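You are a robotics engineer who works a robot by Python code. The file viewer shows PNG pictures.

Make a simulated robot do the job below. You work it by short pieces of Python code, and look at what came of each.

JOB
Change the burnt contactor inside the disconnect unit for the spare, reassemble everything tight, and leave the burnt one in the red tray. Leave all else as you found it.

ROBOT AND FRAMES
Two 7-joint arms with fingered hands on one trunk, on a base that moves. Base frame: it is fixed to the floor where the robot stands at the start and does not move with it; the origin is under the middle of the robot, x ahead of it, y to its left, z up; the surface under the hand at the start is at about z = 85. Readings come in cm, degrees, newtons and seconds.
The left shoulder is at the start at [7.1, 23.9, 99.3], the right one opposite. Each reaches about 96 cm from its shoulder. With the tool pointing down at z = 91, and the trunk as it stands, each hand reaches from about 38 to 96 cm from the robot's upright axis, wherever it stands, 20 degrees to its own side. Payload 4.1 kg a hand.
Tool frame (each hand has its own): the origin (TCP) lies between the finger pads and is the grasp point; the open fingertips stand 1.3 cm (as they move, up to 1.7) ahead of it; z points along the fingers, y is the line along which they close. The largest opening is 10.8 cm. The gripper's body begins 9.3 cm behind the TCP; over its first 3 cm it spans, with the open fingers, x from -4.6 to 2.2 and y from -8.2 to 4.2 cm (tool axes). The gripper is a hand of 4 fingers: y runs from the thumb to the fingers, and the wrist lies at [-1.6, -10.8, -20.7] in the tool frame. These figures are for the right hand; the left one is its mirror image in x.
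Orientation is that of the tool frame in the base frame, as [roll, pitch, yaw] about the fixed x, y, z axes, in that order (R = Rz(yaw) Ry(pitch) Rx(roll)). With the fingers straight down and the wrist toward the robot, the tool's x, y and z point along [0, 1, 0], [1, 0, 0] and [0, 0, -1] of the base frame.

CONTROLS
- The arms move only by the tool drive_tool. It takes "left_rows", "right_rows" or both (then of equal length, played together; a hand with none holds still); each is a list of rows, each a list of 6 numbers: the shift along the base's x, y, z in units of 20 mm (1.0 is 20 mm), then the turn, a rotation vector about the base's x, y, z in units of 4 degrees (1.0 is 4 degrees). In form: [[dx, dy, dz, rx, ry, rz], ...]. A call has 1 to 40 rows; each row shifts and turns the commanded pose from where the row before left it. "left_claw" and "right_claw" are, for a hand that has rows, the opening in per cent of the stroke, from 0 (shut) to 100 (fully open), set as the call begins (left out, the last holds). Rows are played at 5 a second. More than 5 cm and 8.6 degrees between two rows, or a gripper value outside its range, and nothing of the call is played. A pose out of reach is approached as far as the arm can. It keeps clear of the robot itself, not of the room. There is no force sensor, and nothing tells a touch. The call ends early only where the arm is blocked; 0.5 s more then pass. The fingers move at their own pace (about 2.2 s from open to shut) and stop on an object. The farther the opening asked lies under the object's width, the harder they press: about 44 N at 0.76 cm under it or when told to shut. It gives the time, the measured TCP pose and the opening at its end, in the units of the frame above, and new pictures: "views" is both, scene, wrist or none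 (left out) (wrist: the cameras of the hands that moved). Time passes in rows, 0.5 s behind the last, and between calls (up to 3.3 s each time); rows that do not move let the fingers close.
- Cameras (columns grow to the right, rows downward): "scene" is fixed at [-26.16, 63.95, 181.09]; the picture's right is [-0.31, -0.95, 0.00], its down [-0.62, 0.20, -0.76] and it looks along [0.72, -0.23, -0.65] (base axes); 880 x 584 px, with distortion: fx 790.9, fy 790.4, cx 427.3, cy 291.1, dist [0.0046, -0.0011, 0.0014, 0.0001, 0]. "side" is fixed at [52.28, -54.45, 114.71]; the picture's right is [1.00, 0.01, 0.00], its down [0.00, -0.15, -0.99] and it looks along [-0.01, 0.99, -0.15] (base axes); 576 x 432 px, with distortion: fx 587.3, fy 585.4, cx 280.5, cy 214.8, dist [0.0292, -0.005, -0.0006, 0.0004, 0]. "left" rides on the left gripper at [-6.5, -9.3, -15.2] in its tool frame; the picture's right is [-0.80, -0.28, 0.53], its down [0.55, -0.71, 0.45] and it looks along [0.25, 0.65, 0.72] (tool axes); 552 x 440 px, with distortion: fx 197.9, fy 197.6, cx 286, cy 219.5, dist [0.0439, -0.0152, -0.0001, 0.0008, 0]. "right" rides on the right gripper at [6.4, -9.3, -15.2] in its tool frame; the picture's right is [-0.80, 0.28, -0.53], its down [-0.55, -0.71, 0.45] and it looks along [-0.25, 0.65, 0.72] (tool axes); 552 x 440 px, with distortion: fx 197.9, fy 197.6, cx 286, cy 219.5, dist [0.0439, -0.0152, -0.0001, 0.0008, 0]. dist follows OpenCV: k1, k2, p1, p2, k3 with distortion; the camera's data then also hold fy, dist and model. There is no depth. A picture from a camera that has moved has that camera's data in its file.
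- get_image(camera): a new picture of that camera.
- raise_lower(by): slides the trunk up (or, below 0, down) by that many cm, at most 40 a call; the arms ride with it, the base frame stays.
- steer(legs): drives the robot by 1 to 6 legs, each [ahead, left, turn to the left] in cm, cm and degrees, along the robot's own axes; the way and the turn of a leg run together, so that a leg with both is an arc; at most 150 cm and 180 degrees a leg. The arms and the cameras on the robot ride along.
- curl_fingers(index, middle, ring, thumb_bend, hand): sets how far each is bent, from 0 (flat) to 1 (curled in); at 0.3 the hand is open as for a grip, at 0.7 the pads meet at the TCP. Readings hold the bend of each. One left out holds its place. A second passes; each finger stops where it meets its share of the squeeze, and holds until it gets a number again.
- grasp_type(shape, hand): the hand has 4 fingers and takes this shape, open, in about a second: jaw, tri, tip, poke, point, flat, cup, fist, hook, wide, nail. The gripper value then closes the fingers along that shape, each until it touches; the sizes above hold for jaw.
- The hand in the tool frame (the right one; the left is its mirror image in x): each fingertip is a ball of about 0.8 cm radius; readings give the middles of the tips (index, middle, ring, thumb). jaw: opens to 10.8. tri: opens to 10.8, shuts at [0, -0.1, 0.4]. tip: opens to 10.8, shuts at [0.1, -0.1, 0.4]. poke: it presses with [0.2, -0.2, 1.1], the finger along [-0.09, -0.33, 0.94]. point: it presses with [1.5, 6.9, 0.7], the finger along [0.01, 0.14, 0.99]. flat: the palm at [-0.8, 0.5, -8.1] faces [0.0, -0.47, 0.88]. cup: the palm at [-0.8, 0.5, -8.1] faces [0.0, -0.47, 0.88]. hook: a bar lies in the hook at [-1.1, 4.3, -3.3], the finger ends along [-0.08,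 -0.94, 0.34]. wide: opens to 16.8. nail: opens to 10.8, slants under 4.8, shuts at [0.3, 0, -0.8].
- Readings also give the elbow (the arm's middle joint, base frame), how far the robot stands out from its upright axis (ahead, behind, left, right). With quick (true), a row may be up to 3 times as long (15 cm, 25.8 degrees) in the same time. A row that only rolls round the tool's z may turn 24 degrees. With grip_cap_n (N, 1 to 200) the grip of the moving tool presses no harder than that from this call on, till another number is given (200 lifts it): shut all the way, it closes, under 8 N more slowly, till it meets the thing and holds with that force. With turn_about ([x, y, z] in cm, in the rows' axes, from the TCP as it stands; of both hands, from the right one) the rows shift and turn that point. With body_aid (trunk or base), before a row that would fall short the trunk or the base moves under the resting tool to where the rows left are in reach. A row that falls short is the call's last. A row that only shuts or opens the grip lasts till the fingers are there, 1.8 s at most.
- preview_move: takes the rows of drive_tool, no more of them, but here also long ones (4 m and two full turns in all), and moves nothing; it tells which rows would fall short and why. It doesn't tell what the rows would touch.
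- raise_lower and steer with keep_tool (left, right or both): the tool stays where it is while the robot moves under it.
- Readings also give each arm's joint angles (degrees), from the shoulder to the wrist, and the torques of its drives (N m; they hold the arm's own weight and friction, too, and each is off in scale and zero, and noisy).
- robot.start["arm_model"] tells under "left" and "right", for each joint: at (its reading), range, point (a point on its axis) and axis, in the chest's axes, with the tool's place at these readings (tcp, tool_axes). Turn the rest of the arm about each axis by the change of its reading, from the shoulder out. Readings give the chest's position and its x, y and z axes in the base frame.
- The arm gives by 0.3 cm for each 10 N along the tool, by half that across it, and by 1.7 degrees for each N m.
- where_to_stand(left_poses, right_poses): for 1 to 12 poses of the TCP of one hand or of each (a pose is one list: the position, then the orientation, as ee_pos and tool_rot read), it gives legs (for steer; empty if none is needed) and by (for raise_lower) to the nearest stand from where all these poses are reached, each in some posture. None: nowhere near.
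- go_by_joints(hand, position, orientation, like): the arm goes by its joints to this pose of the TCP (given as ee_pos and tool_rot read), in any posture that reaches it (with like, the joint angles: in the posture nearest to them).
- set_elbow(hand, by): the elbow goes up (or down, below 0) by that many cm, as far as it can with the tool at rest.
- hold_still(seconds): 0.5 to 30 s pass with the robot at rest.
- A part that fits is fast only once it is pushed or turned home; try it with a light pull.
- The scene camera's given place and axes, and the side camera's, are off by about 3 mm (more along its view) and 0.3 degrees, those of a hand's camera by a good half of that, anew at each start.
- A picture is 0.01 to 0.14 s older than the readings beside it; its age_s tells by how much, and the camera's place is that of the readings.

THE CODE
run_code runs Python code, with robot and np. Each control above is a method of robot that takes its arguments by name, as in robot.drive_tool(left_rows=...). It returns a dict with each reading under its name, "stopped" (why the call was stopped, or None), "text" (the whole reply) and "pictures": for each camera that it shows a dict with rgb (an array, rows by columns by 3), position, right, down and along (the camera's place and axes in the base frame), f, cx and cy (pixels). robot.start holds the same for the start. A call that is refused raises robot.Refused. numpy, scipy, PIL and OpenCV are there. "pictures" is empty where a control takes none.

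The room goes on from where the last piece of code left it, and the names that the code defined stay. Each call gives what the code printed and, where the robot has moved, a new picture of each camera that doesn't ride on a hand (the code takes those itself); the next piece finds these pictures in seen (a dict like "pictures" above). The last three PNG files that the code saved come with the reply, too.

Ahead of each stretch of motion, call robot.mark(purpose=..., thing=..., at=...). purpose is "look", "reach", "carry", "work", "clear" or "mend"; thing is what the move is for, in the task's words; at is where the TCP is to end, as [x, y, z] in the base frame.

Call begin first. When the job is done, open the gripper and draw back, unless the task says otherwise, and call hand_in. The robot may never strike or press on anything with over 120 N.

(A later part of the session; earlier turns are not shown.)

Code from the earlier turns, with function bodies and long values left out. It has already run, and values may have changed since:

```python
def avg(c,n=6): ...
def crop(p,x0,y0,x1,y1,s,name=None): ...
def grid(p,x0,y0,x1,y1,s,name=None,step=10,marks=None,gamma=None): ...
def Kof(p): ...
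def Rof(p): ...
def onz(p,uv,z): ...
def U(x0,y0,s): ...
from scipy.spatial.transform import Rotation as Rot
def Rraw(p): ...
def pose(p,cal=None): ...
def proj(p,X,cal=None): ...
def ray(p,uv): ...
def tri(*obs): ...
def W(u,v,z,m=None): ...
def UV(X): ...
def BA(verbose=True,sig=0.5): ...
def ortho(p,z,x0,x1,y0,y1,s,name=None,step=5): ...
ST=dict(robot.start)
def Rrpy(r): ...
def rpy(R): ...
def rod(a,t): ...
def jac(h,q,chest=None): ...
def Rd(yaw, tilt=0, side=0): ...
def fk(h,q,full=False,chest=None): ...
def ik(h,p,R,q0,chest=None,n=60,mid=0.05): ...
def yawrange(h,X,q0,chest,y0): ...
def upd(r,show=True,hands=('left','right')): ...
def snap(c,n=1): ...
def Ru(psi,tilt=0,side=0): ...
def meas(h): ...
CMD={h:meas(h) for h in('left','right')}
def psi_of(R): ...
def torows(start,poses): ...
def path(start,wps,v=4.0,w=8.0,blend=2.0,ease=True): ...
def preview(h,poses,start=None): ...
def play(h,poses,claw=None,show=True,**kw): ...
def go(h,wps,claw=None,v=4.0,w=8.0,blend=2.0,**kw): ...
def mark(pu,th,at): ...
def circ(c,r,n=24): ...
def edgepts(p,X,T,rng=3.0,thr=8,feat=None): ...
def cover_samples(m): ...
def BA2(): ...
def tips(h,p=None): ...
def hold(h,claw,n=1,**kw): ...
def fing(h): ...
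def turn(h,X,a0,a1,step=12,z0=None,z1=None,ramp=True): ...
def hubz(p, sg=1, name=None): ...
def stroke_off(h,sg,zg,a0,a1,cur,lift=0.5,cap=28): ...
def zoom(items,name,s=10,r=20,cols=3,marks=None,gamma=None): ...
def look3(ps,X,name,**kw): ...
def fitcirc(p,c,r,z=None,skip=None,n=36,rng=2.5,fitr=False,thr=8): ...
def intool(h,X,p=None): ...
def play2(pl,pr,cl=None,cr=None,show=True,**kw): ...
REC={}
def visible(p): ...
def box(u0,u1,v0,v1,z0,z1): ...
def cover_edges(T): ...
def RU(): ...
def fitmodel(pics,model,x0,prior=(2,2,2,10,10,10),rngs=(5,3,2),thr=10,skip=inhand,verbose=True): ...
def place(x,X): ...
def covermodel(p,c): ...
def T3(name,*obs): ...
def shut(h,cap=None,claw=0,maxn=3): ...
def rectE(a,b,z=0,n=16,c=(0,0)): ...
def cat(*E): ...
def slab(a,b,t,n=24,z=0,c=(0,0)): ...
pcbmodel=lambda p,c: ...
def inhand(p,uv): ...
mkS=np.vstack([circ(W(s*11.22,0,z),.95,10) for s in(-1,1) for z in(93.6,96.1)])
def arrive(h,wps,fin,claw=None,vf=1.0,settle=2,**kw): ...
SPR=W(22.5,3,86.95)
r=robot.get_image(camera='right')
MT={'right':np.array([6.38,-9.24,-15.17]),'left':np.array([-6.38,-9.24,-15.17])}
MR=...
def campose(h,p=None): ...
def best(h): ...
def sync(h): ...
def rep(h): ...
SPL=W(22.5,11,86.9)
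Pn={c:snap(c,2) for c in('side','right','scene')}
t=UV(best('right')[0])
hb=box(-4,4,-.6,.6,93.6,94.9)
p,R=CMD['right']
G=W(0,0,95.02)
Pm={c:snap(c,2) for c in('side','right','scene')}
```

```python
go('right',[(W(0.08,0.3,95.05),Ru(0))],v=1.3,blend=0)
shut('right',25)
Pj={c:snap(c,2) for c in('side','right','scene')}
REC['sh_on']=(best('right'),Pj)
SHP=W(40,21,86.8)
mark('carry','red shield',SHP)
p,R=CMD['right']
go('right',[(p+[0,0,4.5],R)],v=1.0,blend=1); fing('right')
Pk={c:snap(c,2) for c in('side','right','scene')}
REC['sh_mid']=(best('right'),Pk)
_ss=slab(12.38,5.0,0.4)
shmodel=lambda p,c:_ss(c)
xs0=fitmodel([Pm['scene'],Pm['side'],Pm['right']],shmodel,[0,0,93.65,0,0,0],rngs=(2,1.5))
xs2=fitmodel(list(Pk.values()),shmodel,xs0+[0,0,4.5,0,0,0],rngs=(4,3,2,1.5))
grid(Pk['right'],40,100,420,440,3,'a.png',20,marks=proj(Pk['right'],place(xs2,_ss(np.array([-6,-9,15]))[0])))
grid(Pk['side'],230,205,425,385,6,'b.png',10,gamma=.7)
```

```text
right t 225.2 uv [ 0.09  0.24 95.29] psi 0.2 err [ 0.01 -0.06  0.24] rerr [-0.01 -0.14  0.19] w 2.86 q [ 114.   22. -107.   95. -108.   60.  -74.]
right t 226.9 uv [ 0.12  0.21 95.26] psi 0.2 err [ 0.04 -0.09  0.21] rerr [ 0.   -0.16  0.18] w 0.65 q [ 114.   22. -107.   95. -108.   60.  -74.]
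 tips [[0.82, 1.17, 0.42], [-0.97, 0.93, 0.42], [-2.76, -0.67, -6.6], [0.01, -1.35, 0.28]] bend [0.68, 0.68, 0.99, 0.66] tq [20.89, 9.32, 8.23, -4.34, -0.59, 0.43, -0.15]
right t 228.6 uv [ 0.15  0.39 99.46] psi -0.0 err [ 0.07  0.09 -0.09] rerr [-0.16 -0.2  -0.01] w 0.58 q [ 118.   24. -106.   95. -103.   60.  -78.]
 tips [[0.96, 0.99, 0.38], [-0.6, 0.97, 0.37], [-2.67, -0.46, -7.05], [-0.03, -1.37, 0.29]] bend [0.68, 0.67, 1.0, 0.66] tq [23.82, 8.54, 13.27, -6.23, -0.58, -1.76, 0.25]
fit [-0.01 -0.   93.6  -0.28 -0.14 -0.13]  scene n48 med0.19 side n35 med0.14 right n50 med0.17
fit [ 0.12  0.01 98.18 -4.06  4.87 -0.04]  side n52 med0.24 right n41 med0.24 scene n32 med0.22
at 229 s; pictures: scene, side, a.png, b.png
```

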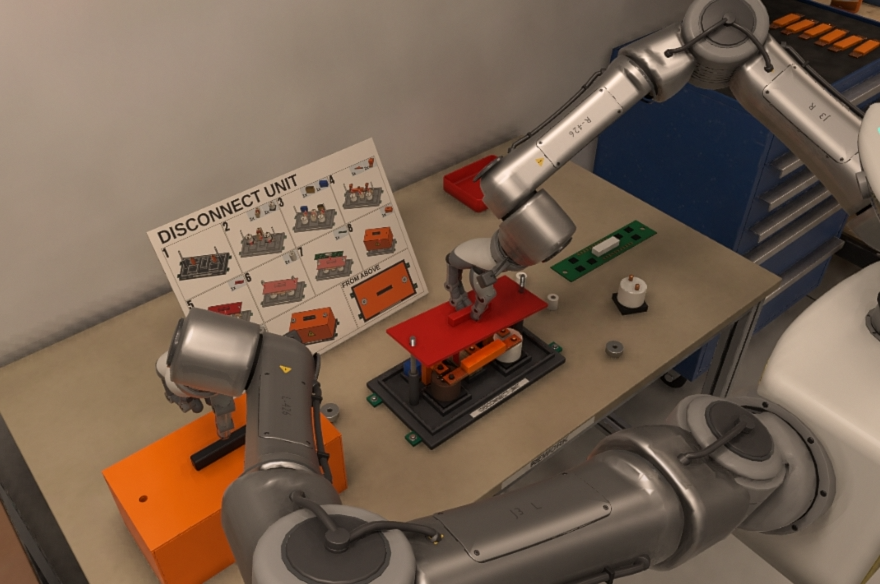

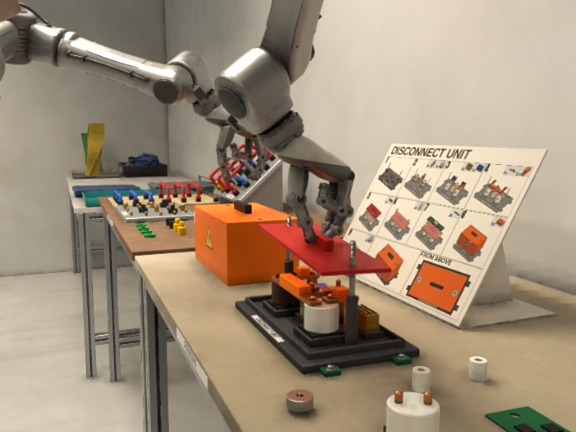

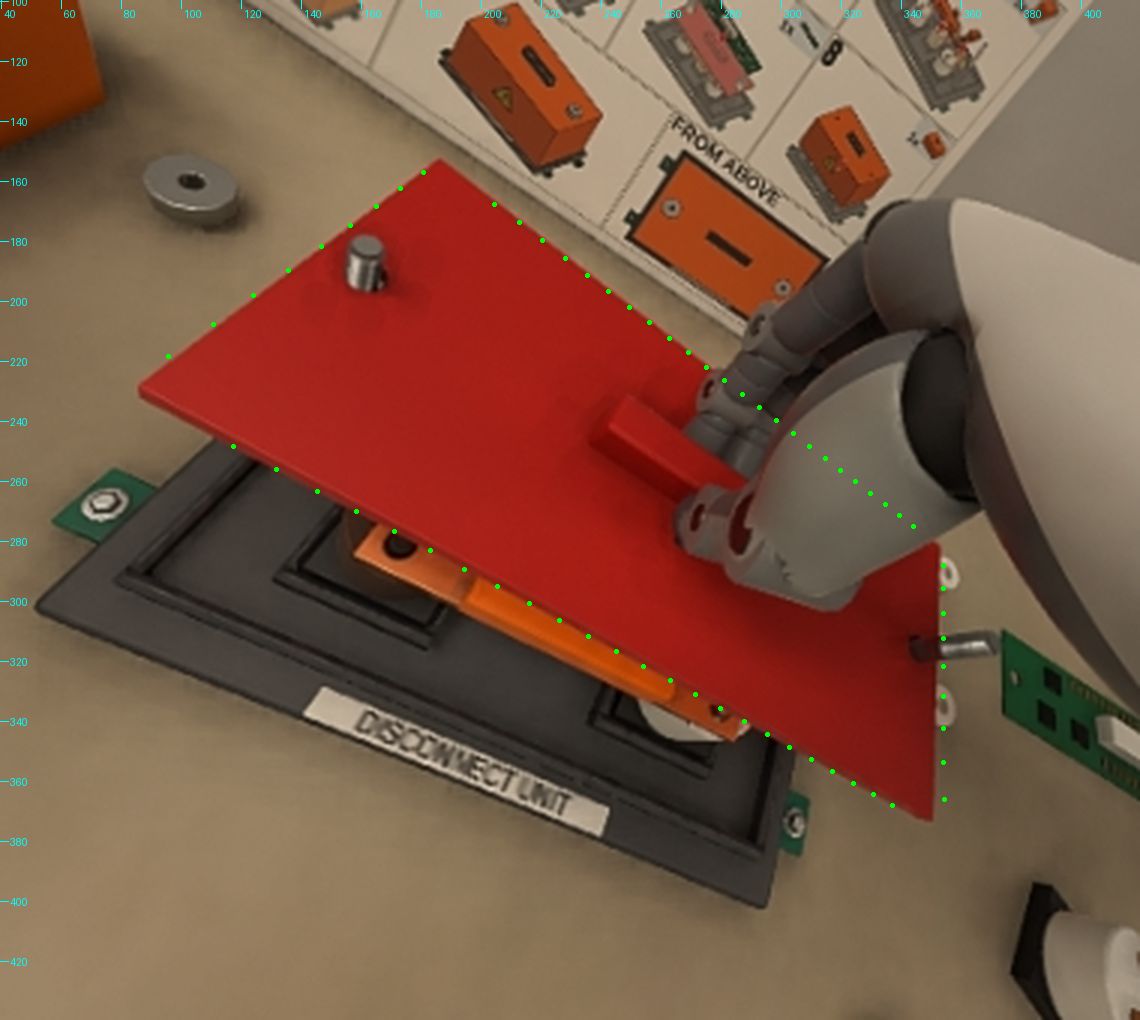

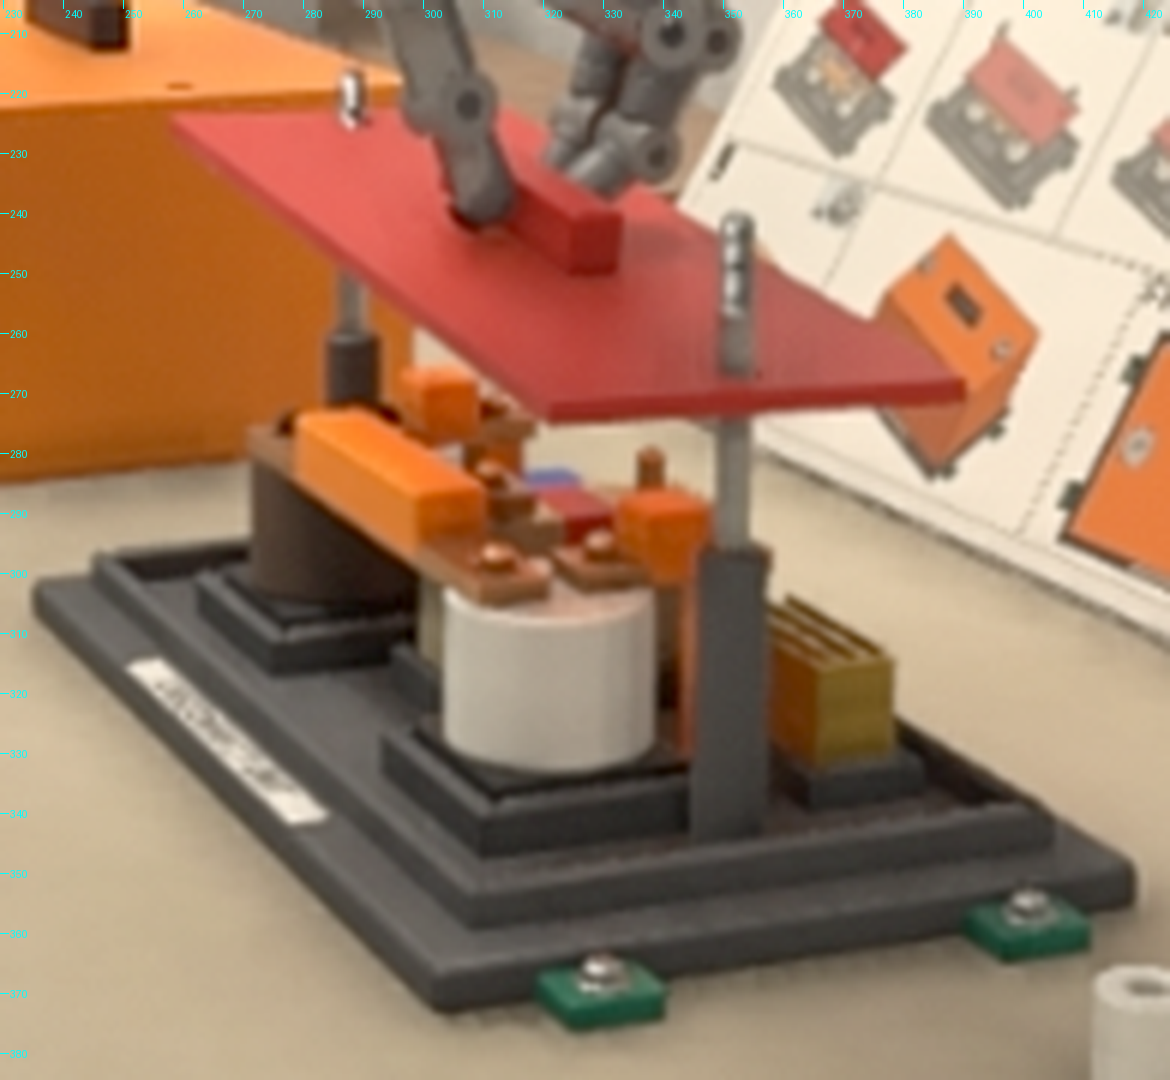

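```python
def wrench(h,dt,q=None):
    p,R,J=jac(h,ST[h+'_joint angles'] if q is None else q); J=J.copy(); J[:3]/=100
    sig=np.array([1.2,1.2,.8,.8,.35,.3,.1]); A=np.vstack([J.T/sig[:,None],np.diag([0,0,0,1/.3,1/.3,1/.3])])
    w=np.linalg.lstsq(A,np.r_[np.array(dt)/sig,np.zeros(6)],rcond=None)[0]
    return RU().T@w[:3],RU().T@w[3:],J.T@w-dt
print(wrench('right',np.array(ST['right_joint torques'])-[20.6,10.17,7.59,-5.2,-0.42,0.49,-0.19]))
print(wrench('right',np.array([24.06,8.16,11.74,-5.37,0.23,-0.53,-0.19])-[20.08,6.13,8.92,-3.98,0.22,-0.07,-0.26],[109,52,-108,105,-92,30,-144]))
xs2=fitmodel(list(Pk.values()),shmodel,xs2+[0,0,-.1,0,1,0],rngs=(4,3,2,1.5))
xs2=fitmodel(list(Pk.values()),shmodel,xs2,rngs=(3,2,1.5))
zoom([(Pk['right'],(162,192)),(Pk['right'],(350,314)),(Pk['scene'],(412,345)),(Pk['scene'],(521,286))],'a.png',r=14,s=14,cols=2,gamma=.6)
```

```text
(array([-9.97, -0.3 ,  4.22]), array([0.03, 0.04, 0.01]), array([ 0.26, -0.31, -0.15, -0.27,  0.09, -0.  , -0.01]))
(array([1.25, 0.43, 8.21]), array([ 0.01, -0.02, -0.05]), array([-0.18,  0.23, -0.13, -0.11,  0.13, -0.06, -0.01]))
fit [ 0.2   0.05 98.08 -3.57  6.38  0.46]  side n45 med0.39 right n51 med0.13 scene n43 med0.44
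fit [ 0.2   0.05 98.08 -3.57  6.37  0.46]  side n45 med0.39 right n51 med0.13 scene n43 med0.44
at 229 s; pictures: a.png
```

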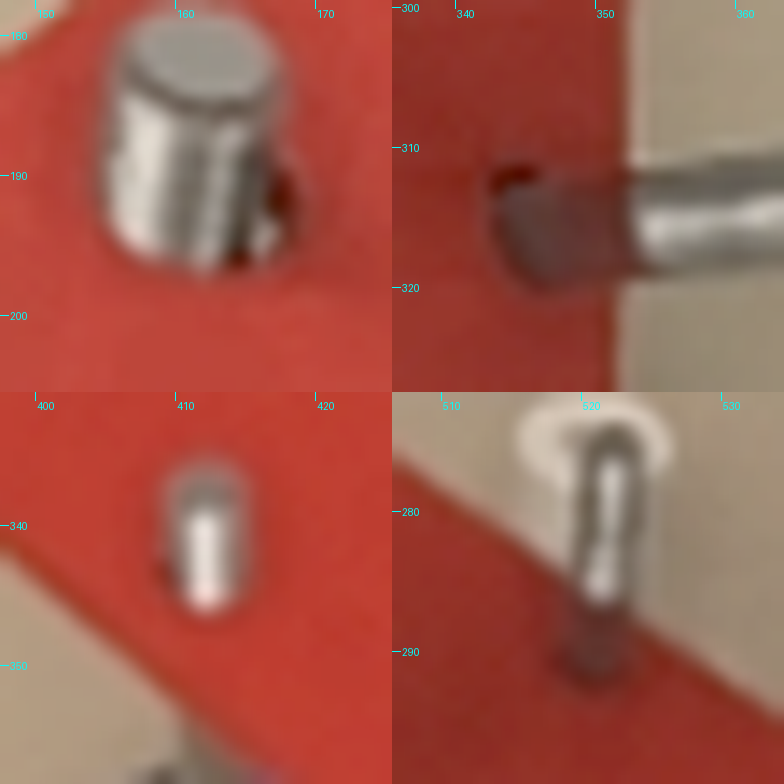

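```python
def rotU(ru,rv,rz): return Rot.from_rotvec(RU()@np.radians([ru,rv,rz])).as_matrix()
def dU(u,v,z): return RU()@np.array([u,v,z],float)
p,R=CMD['right']
go('right',[(p+dU(0,-.12,1.0),rotU(2.5,-5.5,0)@R)],v=0.4,w=2,blend=0); fing('right')
print(wrench('right',np.array(ST['right_joint torques'])-[20.6,10.17,7.59,-5.2,-0.42,0.49,-0.19]))
Pk2={c:snap(c,2) for c in('side','right','scene')}
xs3=fitmodel(list(Pk2.values()),shmodel,[0,0,99.1,-1,1,0],rngs=(7,5,3,2,1.5))
grid(Pk2['right'],40,100,420,440,3,'a.png',20,marks=proj(Pk2['right'],place(xs3,_ss(np.array([-6,-9,15]))[0])))
```

```text
right t 229.9 uv [ -0.05   0.08 100.52] psi 0.2 err [-0.13 -0.1  -0.03] rerr [ 0.03 -0.14  0.06] w 0.55 q [ 121.   22. -106.   94. -102.   65.  -80.]
 tips [[0.96, 0.99, 0.38], [-0.49, 1.05, 0.43], [-2.67, -0.46, -7.05], [-0.03, -1.37, 0.29]] bend [0.68, 0.68, 1.0, 0.66] tq [20.42, 10.38, 8.53, -5.05, -0.45, 0.35, -0.15]
(array([-0.71, -0.51,  0.75]), array([0.02, 0.02, 0.  ]), array([ 0.61, -0.35, -0.34, -0.17,  0.08, -0.04, -0.  ]))
fit [-0.06 -0.03 98.93  1.02 -1.72  0.03]  side n51 med0.18 right n44 med0.10 scene n49 med0.48
at 230 s; pictures: scene, side, a.png
```

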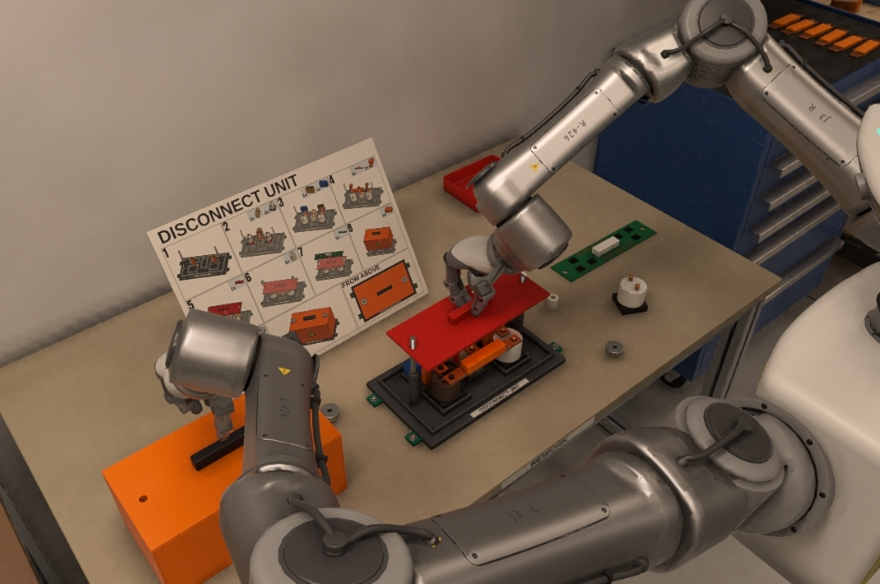

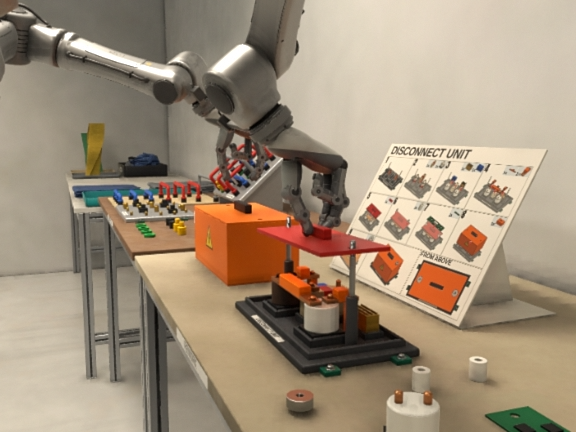

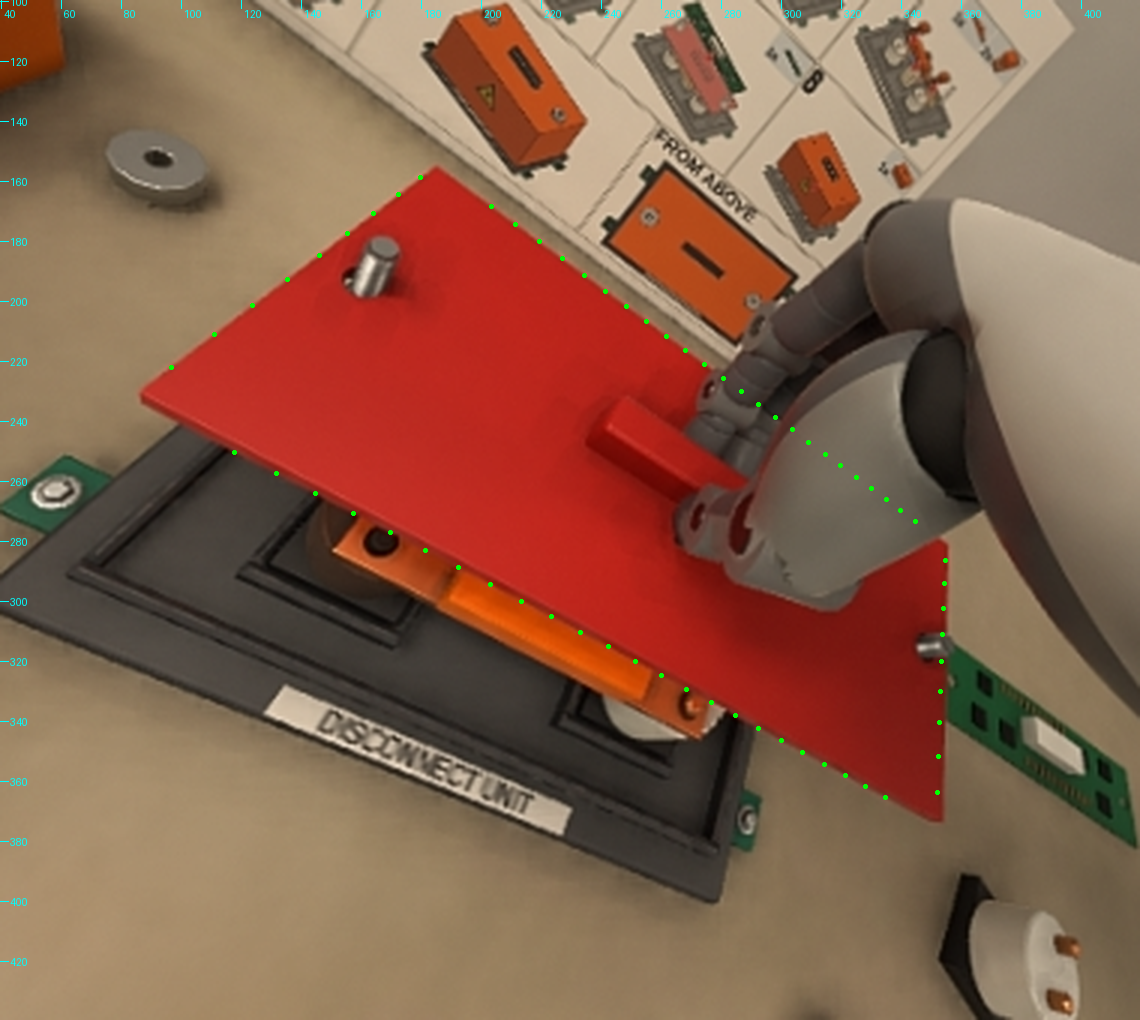

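```python
p,R=CMD['right']; R2=rotU(-.7,1.3,0)@R
arrive('right',[(p+dU(0.05,0,4.5),R2,1.0),(W(30,16,104),R2),(SHP+[0,0,9],R2),(SHP+[0,0,1.2],R2,2.2)],None,blend=2)
fing('right')
Pl={c:snap(c,3) for c in('side','right','scene')}
t=UV(best('right')[0])
x3=fitmodel([Pl['right'],Pl['scene']],shmodel,[t[0],t[1]-.1,t[2]-1.6,0,0,0],rngs=(6,4,3,2,1.5))
grid(Pl['right'],40,100,420,440,3,'a.png',20,marks=proj(Pl['right'],place(x3,_ss(np.array([-6,-9,15]))[0])))
grid(Pl['scene'],390,290,560,430,7,'b.png',10,gamma=.7)
grid(Pl['side'],250,250,400,360,8,'c.png',10,gamma=.7)
```

```text
right t 236.2 uv [39.84 20.68 88.05] psi 0.1 err [-0.16 -0.32  0.05] rerr [ 0.11 -0.34  0.04] w 0.56 q [  91.   55. -114.   69.  -99.   30. -133.]
 tips [[1.05, 1.03, 0.45], [-0.82, 1.09, 0.47], [-2.67, -0.46, -7.05], [-0.03, -1.37, 0.29]] bend [0.68, 0.68, 1.0, 0.66] tq [25.4, 6.5, 8.85, -4.54, 0.12, -0.33, -0.21]
fit [39.76 20.5  86.5  -1.26 -0.72  0.79]  right n52 med0.10 scene n60 med0.25
at 236 s; pictures: scene, side, a.png, b.png, c.png
```

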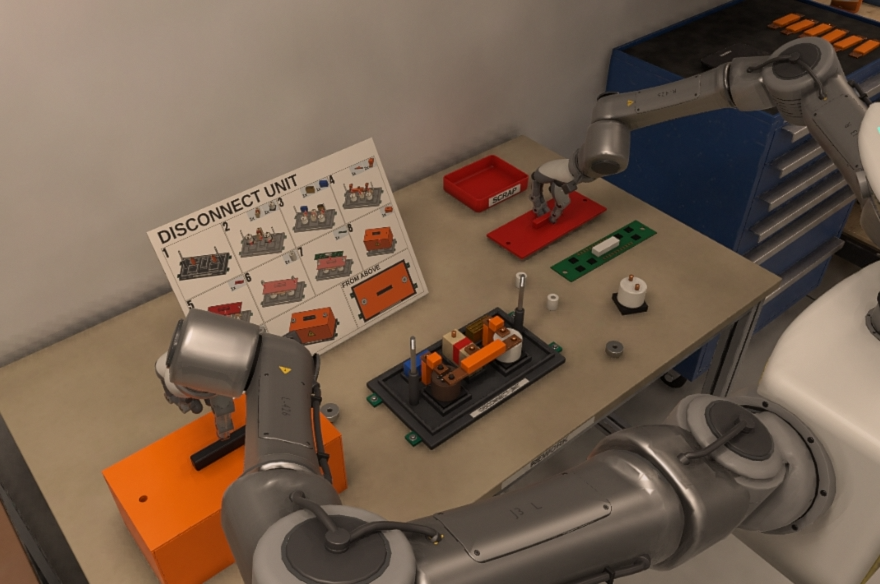

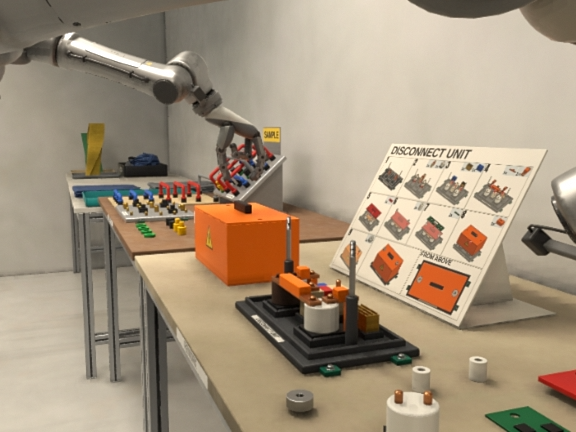

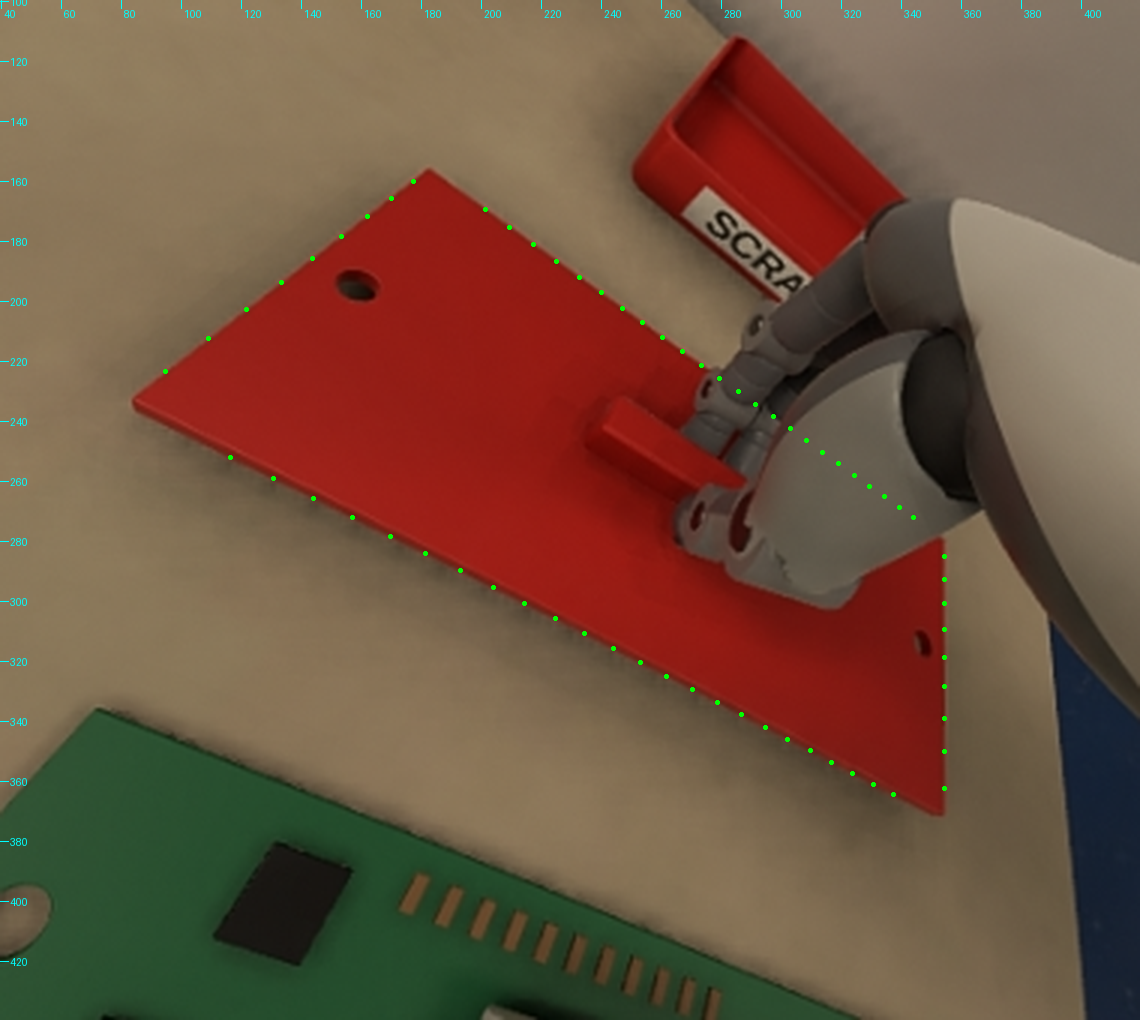

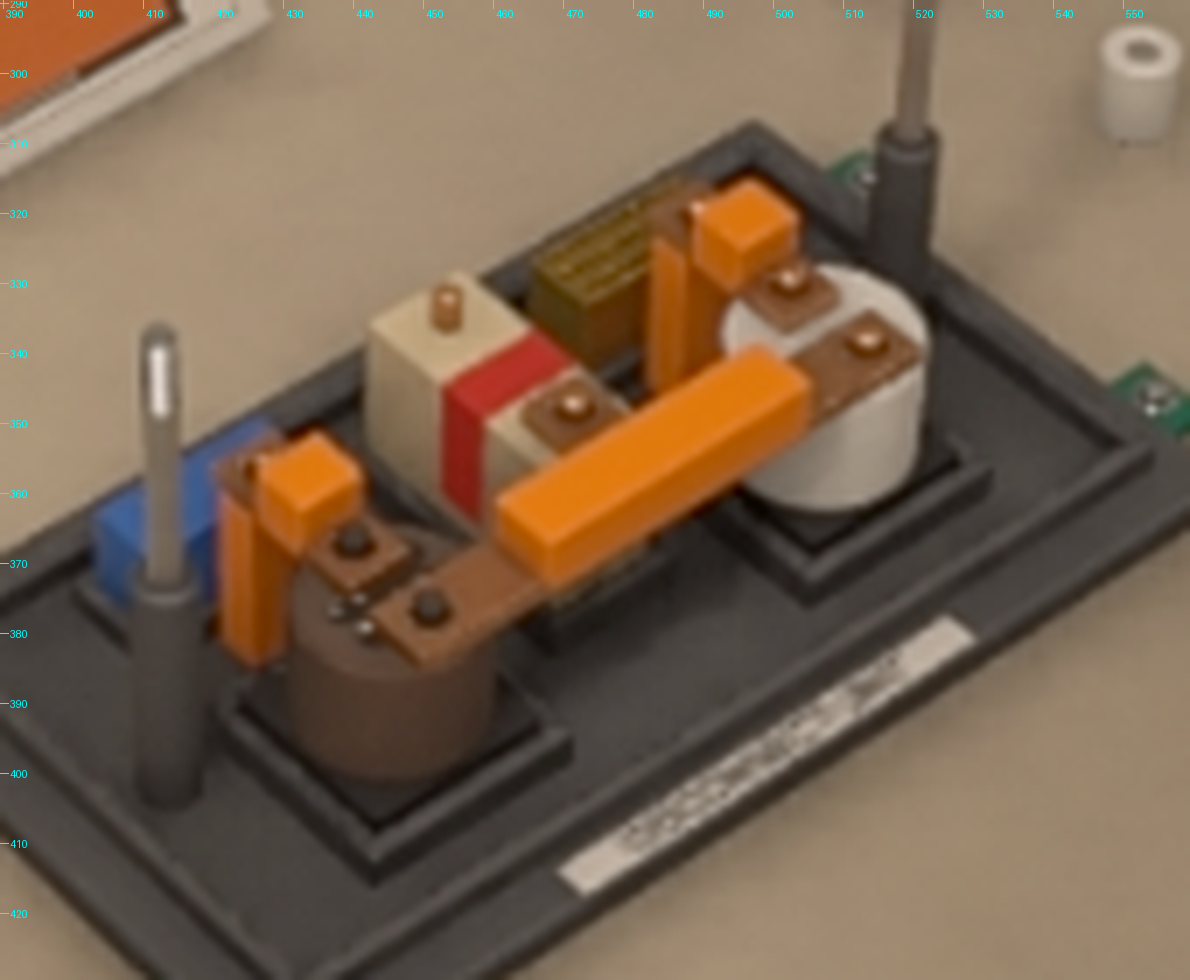

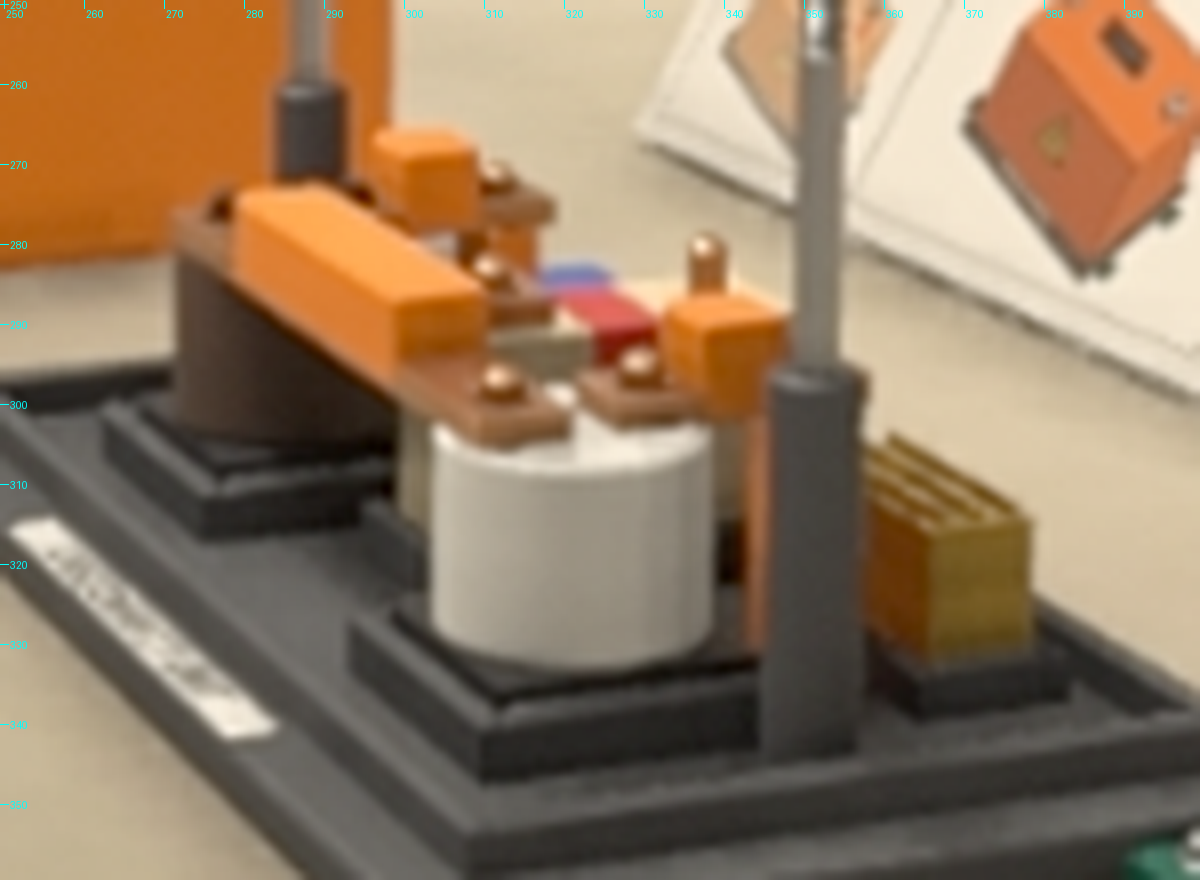

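```python
p,R=CMD['right']
go('right',[(p+[0,0,-1.12],rotU(.6,.6,0)@R)],v=0.5,blend=0); fing('right')
REC['sh_tab_held']=(best('right'),snap('right',2))
mark('clear','red shield',SHP+[0,0,6])
hold('right',30,n=3)
REC['sh_tab']=(best('right'),snap('right',2))
p,R=CMD['right']
mark('reach','busbar',W(0,-3.7,92.3))
arrive('right',[(p+[0,0,4],R,2),(W(25,10,104),Ru(0)),(W(6,-2,105),Ru(0)),(W(0,-3.7,99),Ru(0),2.5)],None,claw=34)
Po={c:snap(c,3) for c in('side','right','scene')}
grid(Po['right'],110,170,340,370,5,'a.png',10,gamma=.7)
```

```text
right t 237.3 uv [39.98 20.78 87.  ] psi 0.2 err [-0.02 -0.22  0.12] rerr [ 0.18 -0.18  0.15] w 0.56 q [  89.   54. -113.   68. -100.   28. -132.]
 tips [[1.05, 1.03, 0.45], [-0.82, 1.09, 0.47], [-2.67, -0.46, -7.05], [-0.03, -1.37, 0.29]] bend [0.68, 0.68, 1.0, 0.66] tq [25.21, 6.95, 8.41, -4.92, -0.07, -0.44, -0.08]
right t 239.0 uv [39.93 20.78 87.02] psi 0.2 err [-0.07 -0.22  0.14] rerr [ 0.18 -0.18  0.15] w 3.32 q [  89.   54. -113.   68. -100.   28. -132.]
right t 243.3 uv [-0.   -3.96 99.19] psi -0.0 err [-0.   -0.26  0.19] rerr [-0.08 -0.3  -0.02] w 3.63 q [ 119.   24. -104.  102. -105.   64.  -71.]
at 243 s; pictures: scene, side, a.png
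```

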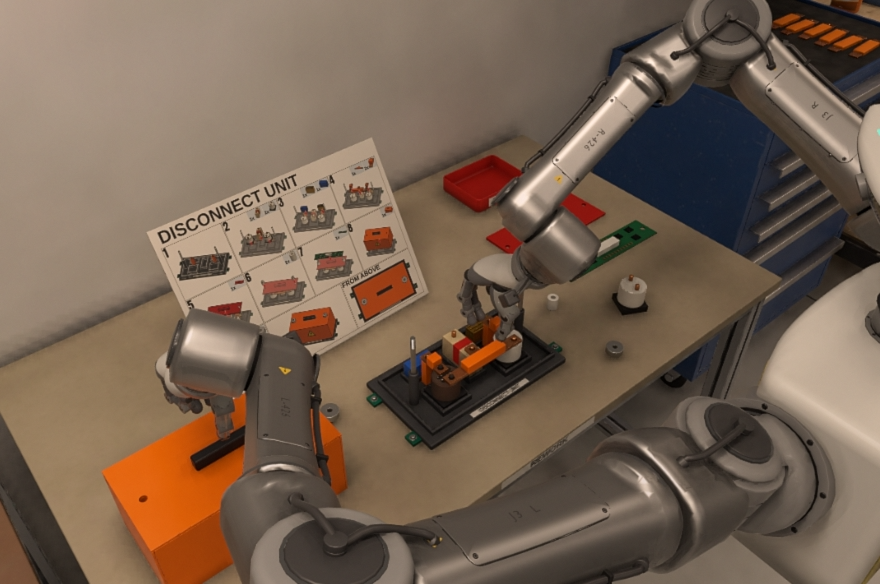

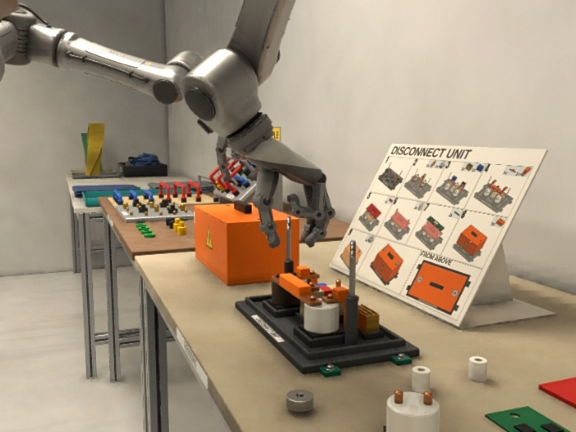

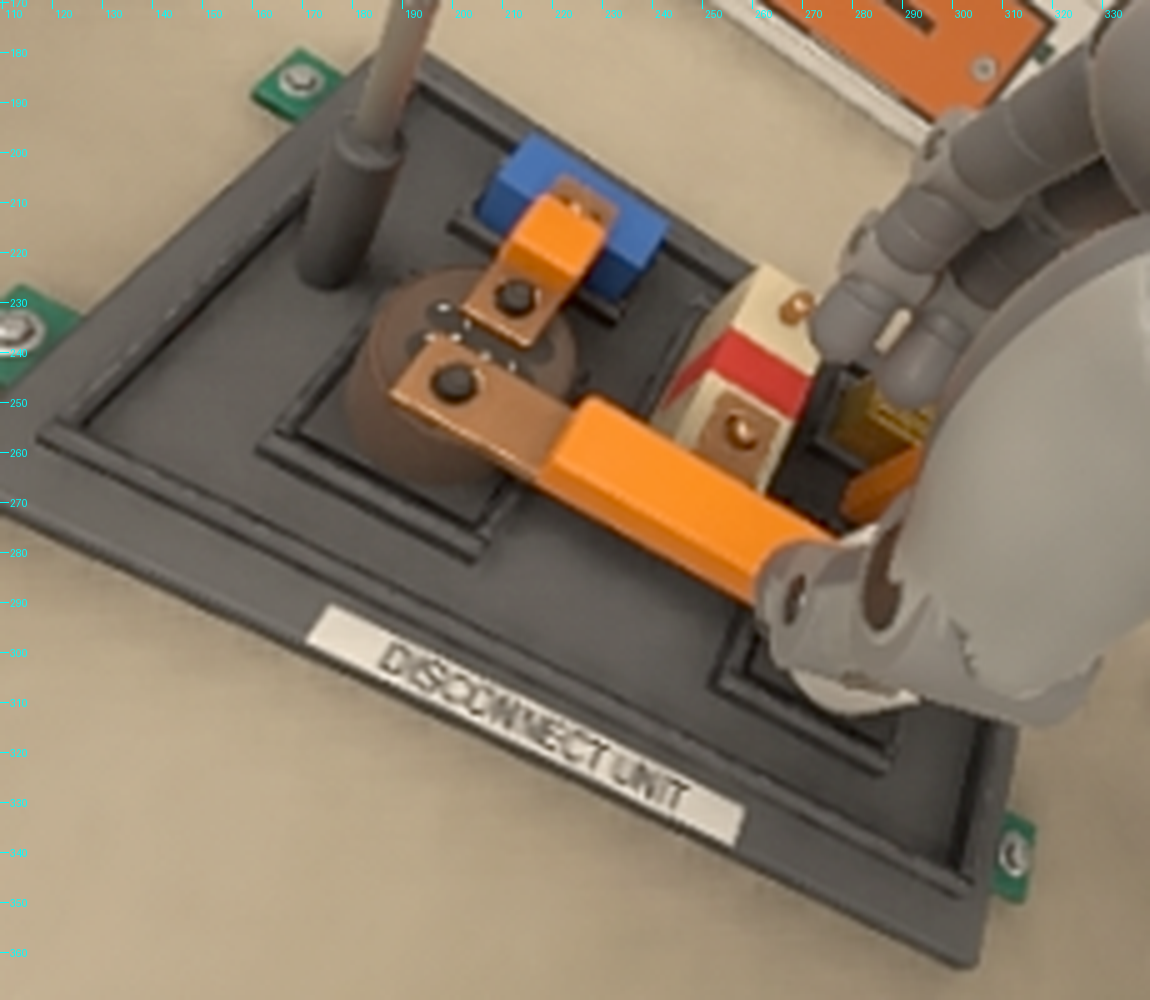

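```python
sc=U(390,290,7); sd=U(250,250,8); rt=U(110,170,5); S,D,Rr=Pl['scene'],Pl['side'],Po['right']
T3('pin LF',(S,sc(430,603)),(Rr,rt(456,378)))
T3('pin LB',(S,sc(353,537)),(Rr,rt(516,293)))
T3('pin RF',(S,sc(869,335)),(D,sd(503,368)))
T3('pin RB',(S,sc(790,272)),(D,sd(642,352)))
T3('fuse F',(S,sc(575,399)),(D,sd(490,259)),(Rr,rt(743,425)))
T3('fuse B',(S,sc(447,293)),(D,sd(707,237)),(Rr,rt(800,301)))
T3('post L',(S,sc(255,466)),(D,sd(496,166)),(Rr,rt(585,205)))
T3('slv NL',(S,sc(549,545)),(D,sd(238,192)),(Rr,rt(549,457)))
T3('slv FL',(S,sc(495,497)),(D,sd(322,185)),(Rr,rt(590,393)))
T3('slv NR',(S,sc(812,385)),(D,sd(397,300)))
T3('slv FR',(S,sc(760,342)),(D,sd(486,291)))
T3('bar NL',(S,sc(423,655)),(D,sd(172,212)),(Rr,rt(393,392)))
T3('bar FL',(S,sc(372,611)),(Rr,rt(437,337)))
T3('bar NR',(S,sc(921,348)),(D,sd(478,418)))
T3('bar FR',(S,sc(872,309)),(D,sd(571,408)))
T3('tab FL',(S,sc(522,410)),(Rr,rt(727,390)))
T3('tab FR',(S,sc(577,378)),(D,sd(553,297)),(Rr,rt(783,421)))
T3('cube NL',(S,sc(298,512)),(D,sd(367,134)),(Rr,rt(510,240)))
T3('cube NR',(S,sc(361,473)),(D,sd(410,156)),(Rr,rt(570,278)))
T3('cube FR',(S,sc(320,432)),(D,sd(478,149)),(Rr,rt(607,229)))
T3('cube FL',(S,sc(255,467)),(Rr,rt(548,191)))
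T3('link NL',(S,sc(358,589)),(Rr,rt(465,306)))
T3('link NR',(S,sc(412,555)),(Rr,rt(527,344)))
T3('link FR',(S,sc(272,434)),(D,sd(555,200)),(Rr,rt(618,207)))
T3('link FL',(S,sc(215,463)),(Rr,rt(561,174)))
T3('sock NL',(S,sc(374,853)),(D,sd(103,415)),(Rr,rt(258,440)))
T3('sock NR',(S,sc(574,738)),(D,sd(203,505)),(Rr,rt(477,555)))
T3('flange NL',(S,sc(376,823)),(D,sd(138,399)),(Rr,rt(296,420)))
T3('flange NR',(S,sc(541,729)),(D,sd(222,466)),(Rr,rt(466,520)))
```

```text
pin LF [-6.63 -3.47 92.01] [(-0.4, -0.3), (-0.1, 0.4)]
pin LB [-6.66 -0.9  92.03] [(-0.4, -0.4), (-0.1, 0.4)]
pin RF [ 6.59 -3.55 92.13] [(-0.2, -0.5), (-0.3, 0.3)]
pin RB [ 6.59 -0.93 92.15] [(-0.1, -0.3), (-0.2, 0.2)]
fuse F [-0.11 -0.82 92.12] [(-0.7, -0.3), (-0.1, 0.0), (0.1, 0.6)]
fuse B [-0.1   3.6  92.11] [(-0.5, -0.1), (-0.2, 0.1), (0.3, 0.3)]
post L [-6.69  2.3  92.01] [(0.5, -1.5), (0.5, 0.5), (-1.3, 0.1)]
slv NL [-4.02 -4.33 92.79] [(-0.7, -0.3), (-0.2, 0.0), (0.1, 0.5)]
slv FL [-3.99 -2.56 92.81] [(-0.4, -0.0), (0.2, -0.2), (-0.1, 0.5)]
slv NR [ 3.97 -4.39 92.74] [(-0.1, -0.3), (-0.2, 0.2)]
slv FR [ 3.98 -2.68 92.75] [(-0.0, -0.0), (-0.0, 0.0)]
bar NL [-7.53 -4.29 91.6 ] [(-0.5, -0.1), (0.5, -0.3), (-0.1, 0.6)]
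bar FL [-7.52 -2.64 91.63] [(-0.1, -0.1), (-0.0, 0.1)]
bar NR [ 7.54 -4.38 91.65] [(-0.0, -0.1), (-0.0, 0.0)]
bar FR [ 7.58 -2.71 91.64] [(-0.1, -0.2), (-0.1, 0.1)]
tab FL [-0.77  0.17 91.46] [(-0.5, -0.5), (-0.1, 0.6)]
tab FR [ 0.89  0.1  91.59] [(-0.2, -0.9), (0.5, -0.2), (-0.9, 0.8)]
cube NL [-7.52 -0.16 92.77] [(0.2, -0.2), (0.4, -0.0), (-0.4, 0.1)]
cube NR [-5.79 -0.09 92.72] [(-0.5, 0.2), (-0.4, -0.0), (0.5, 0.1)]
cube FR [-5.72  1.47 92.82] [(-0.7, -0.1), (0.4, -0.6), (-0.2, 1.0)]
cube FL [-7.46  1.54 92.85] [(-0.3, -0.4), (-0.2, 0.4)]
link NL [-7.4  -1.79 91.73] [(-1.1, -0.9), (-0.3, 1.0)]
link NR [-5.75 -1.74 91.61] [(-0.8, -0.7), (-0.2, 0.8)]
link FR [-5.78  3.12 91.58] [(-0.8, -0.4), (0.1, -0.3), (-0.2, 1.0)]
link FL [-7.52  2.87 91.92] [(-0.2, -0.3), (-0.1, 0.3)]
sock NL [-9.53 -5.07 87.06] [(-0.6, 0.7), (0.5, -0.8), (0.3, 0.7)]
sock NR [-3.69 -5.08 86.86] [(-0.8, -0.1), (0.5, -0.2), (-0.1, 0.9)]
flange NL [-9.1  -4.45 87.4 ] [(-1.3, -0.2), (0.6, -0.5), (-0.1, 1.4)]
flange NR [-4.38 -4.58 87.31] [(-1.4, -0.5), (-0.4, 0.1), (0.3, 0.9)]
at 243 s; pictures: none, as the robot has not moved
```

```python
G=W(2.7,-3.3,92.62)
mark('reach','busbar',G)
sync('right')
arrive('right',[(G+[0,0,2.5],Ru(0),2.5),(G+[0,0,1.2],Ru(0),1.3)],(G,Ru(0)),claw=29,vf=0.6,blend=1)
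TQ0=np.array(ST['right_joint torques']); fing('right')
Pp={c:snap(c,2) for c in('side','right','scene')}
slv=box(-4,4,-4.37,-2.62,91.2,92.78)
look3([Pp['right'],Pp['side'],Pp['scene']],G,'a.png',r=32,s=8,marks=np.vstack([slv,tips('right')]),gamma=.75)
```

```text
right t 244.7 uv [ 2.5  -3.13 93.68] psi 0.0 err [-0.2   0.17 -0.14] rerr [0.1  0.26 0.  ] w 2.99 q [ 114.   24. -108.  103. -112.   61.  -66.]
right t 245.6 uv [ 2.77 -3.36 92.7 ] psi 0.0 err [ 0.07 -0.06  0.08] rerr [-0.22 -0.3   0.01] w 2.99 q [ 114.   23. -109.  104. -114.   61.  -65.]
 tips [[0.93, 2.33, 0.54], [-0.99, 2.22, 0.44], [-2.67, -0.82, -6.02], [-0.19, -2.36, 0.29]] bend [0.58, 0.59, 0.95, 0.59] tq [20.18, 8.08, 7.42, -3.56, -0.52, 0.75, -0.16]
at 246 s; pictures: scene, side, a.png
```

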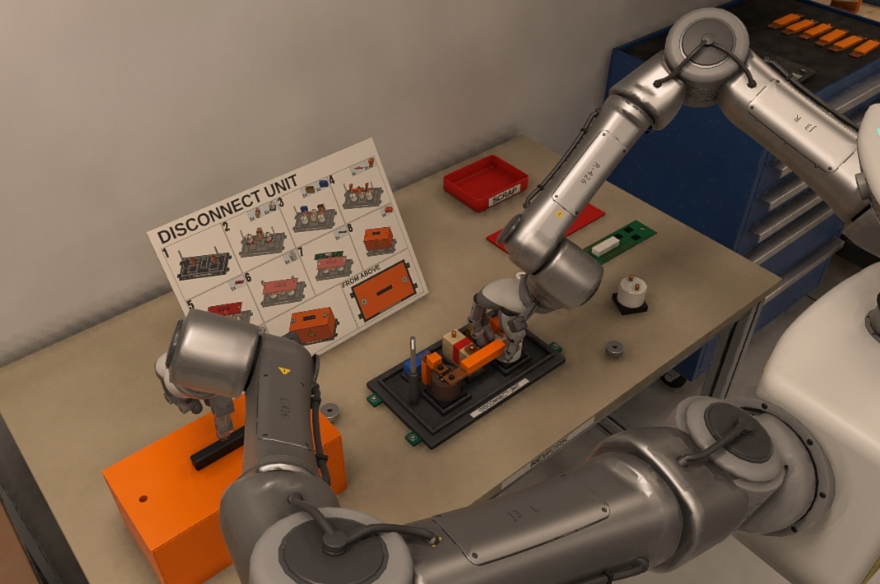

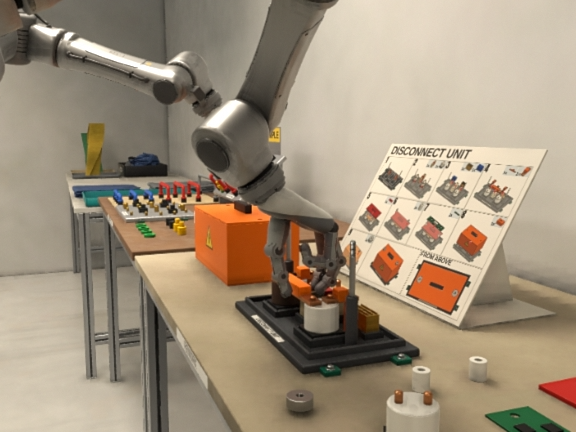

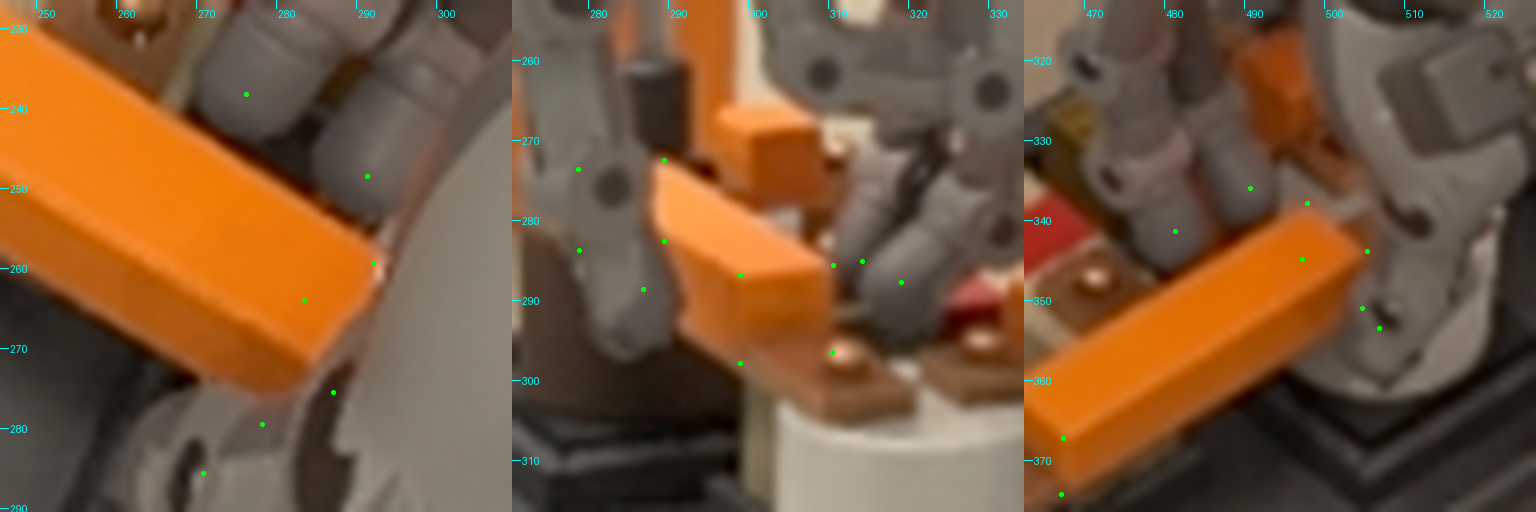

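```python
shut('right',32)
Pq={c:snap(c,2) for c in('side','right','scene')}
REC['bar_on']=(best('right'),Pq); print(wrench('right',np.array(ST['right_joint torques'])-TQ0)[0])
mark('work','busbar',G+[0,0,3])
p,R=CMD['right']
go('right',[(p+[0,0,.6],R)],v=0.2,blend=0); fing('right'); print(wrench('right',np.array(ST['right_joint torques'])-TQ0)[0])
Pr={c:snap(c,2) for c in('side','right','scene')}
def views(Ps,X,name,r=45,s=5.5,gamma=.75,marks=None):
    zoom([(P_[c],proj(P_[c],X)[0]) for P_ in Ps for c in P_],name,r=r,s=s,cols=len(Ps[0]),gamma=gamma,marks=marks)
views([Pq,Pr],W(-1,-3,92),'a.png')
```

```text
right t 247.5 uv [ 2.92 -3.37 92.66] psi -0.5 err [ 0.22 -0.07  0.04] rerr [-0.26 -0.48 -0.54] w 0.83 q [ 114.   23. -109.  104. -114.   62.  -64.]
 tips [[1.77, 1.22, 0.4], [-1.13, 1.15, 0.29], [-2.68, -0.54, -6.89], [0.01, -1.53, 0.27]] bend [0.64, 0.68, 1.0, 0.65] tq [19.47, 6.7, 9.74, -2.67, -0.47, -0.78, -0.2]
[-5.1  -1.69 -1.49]
right t 248.8 uv [ 2.86 -3.29 93.05] psi -0.0 err [ 0.16  0.01 -0.17] rerr [-0.39 -0.23 -0.  ] w 0.98 q [ 114.   23. -109.  104. -113.   61.  -66.]
 tips [[0.8, 1.4, 0.5], [-1.29, 1.19, 0.28], [-2.69, -0.45, -7.15], [0.05, -1.47, 0.32]] bend [0.65, 0.68, 1.0, 0.65] tq [21.13, 8.52, 9.52, -4.09, -0.69, 0.05, -0.04]
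[-3.04 -0.05  2.26]
at 249 s; pictures: scene, side, a.png
```

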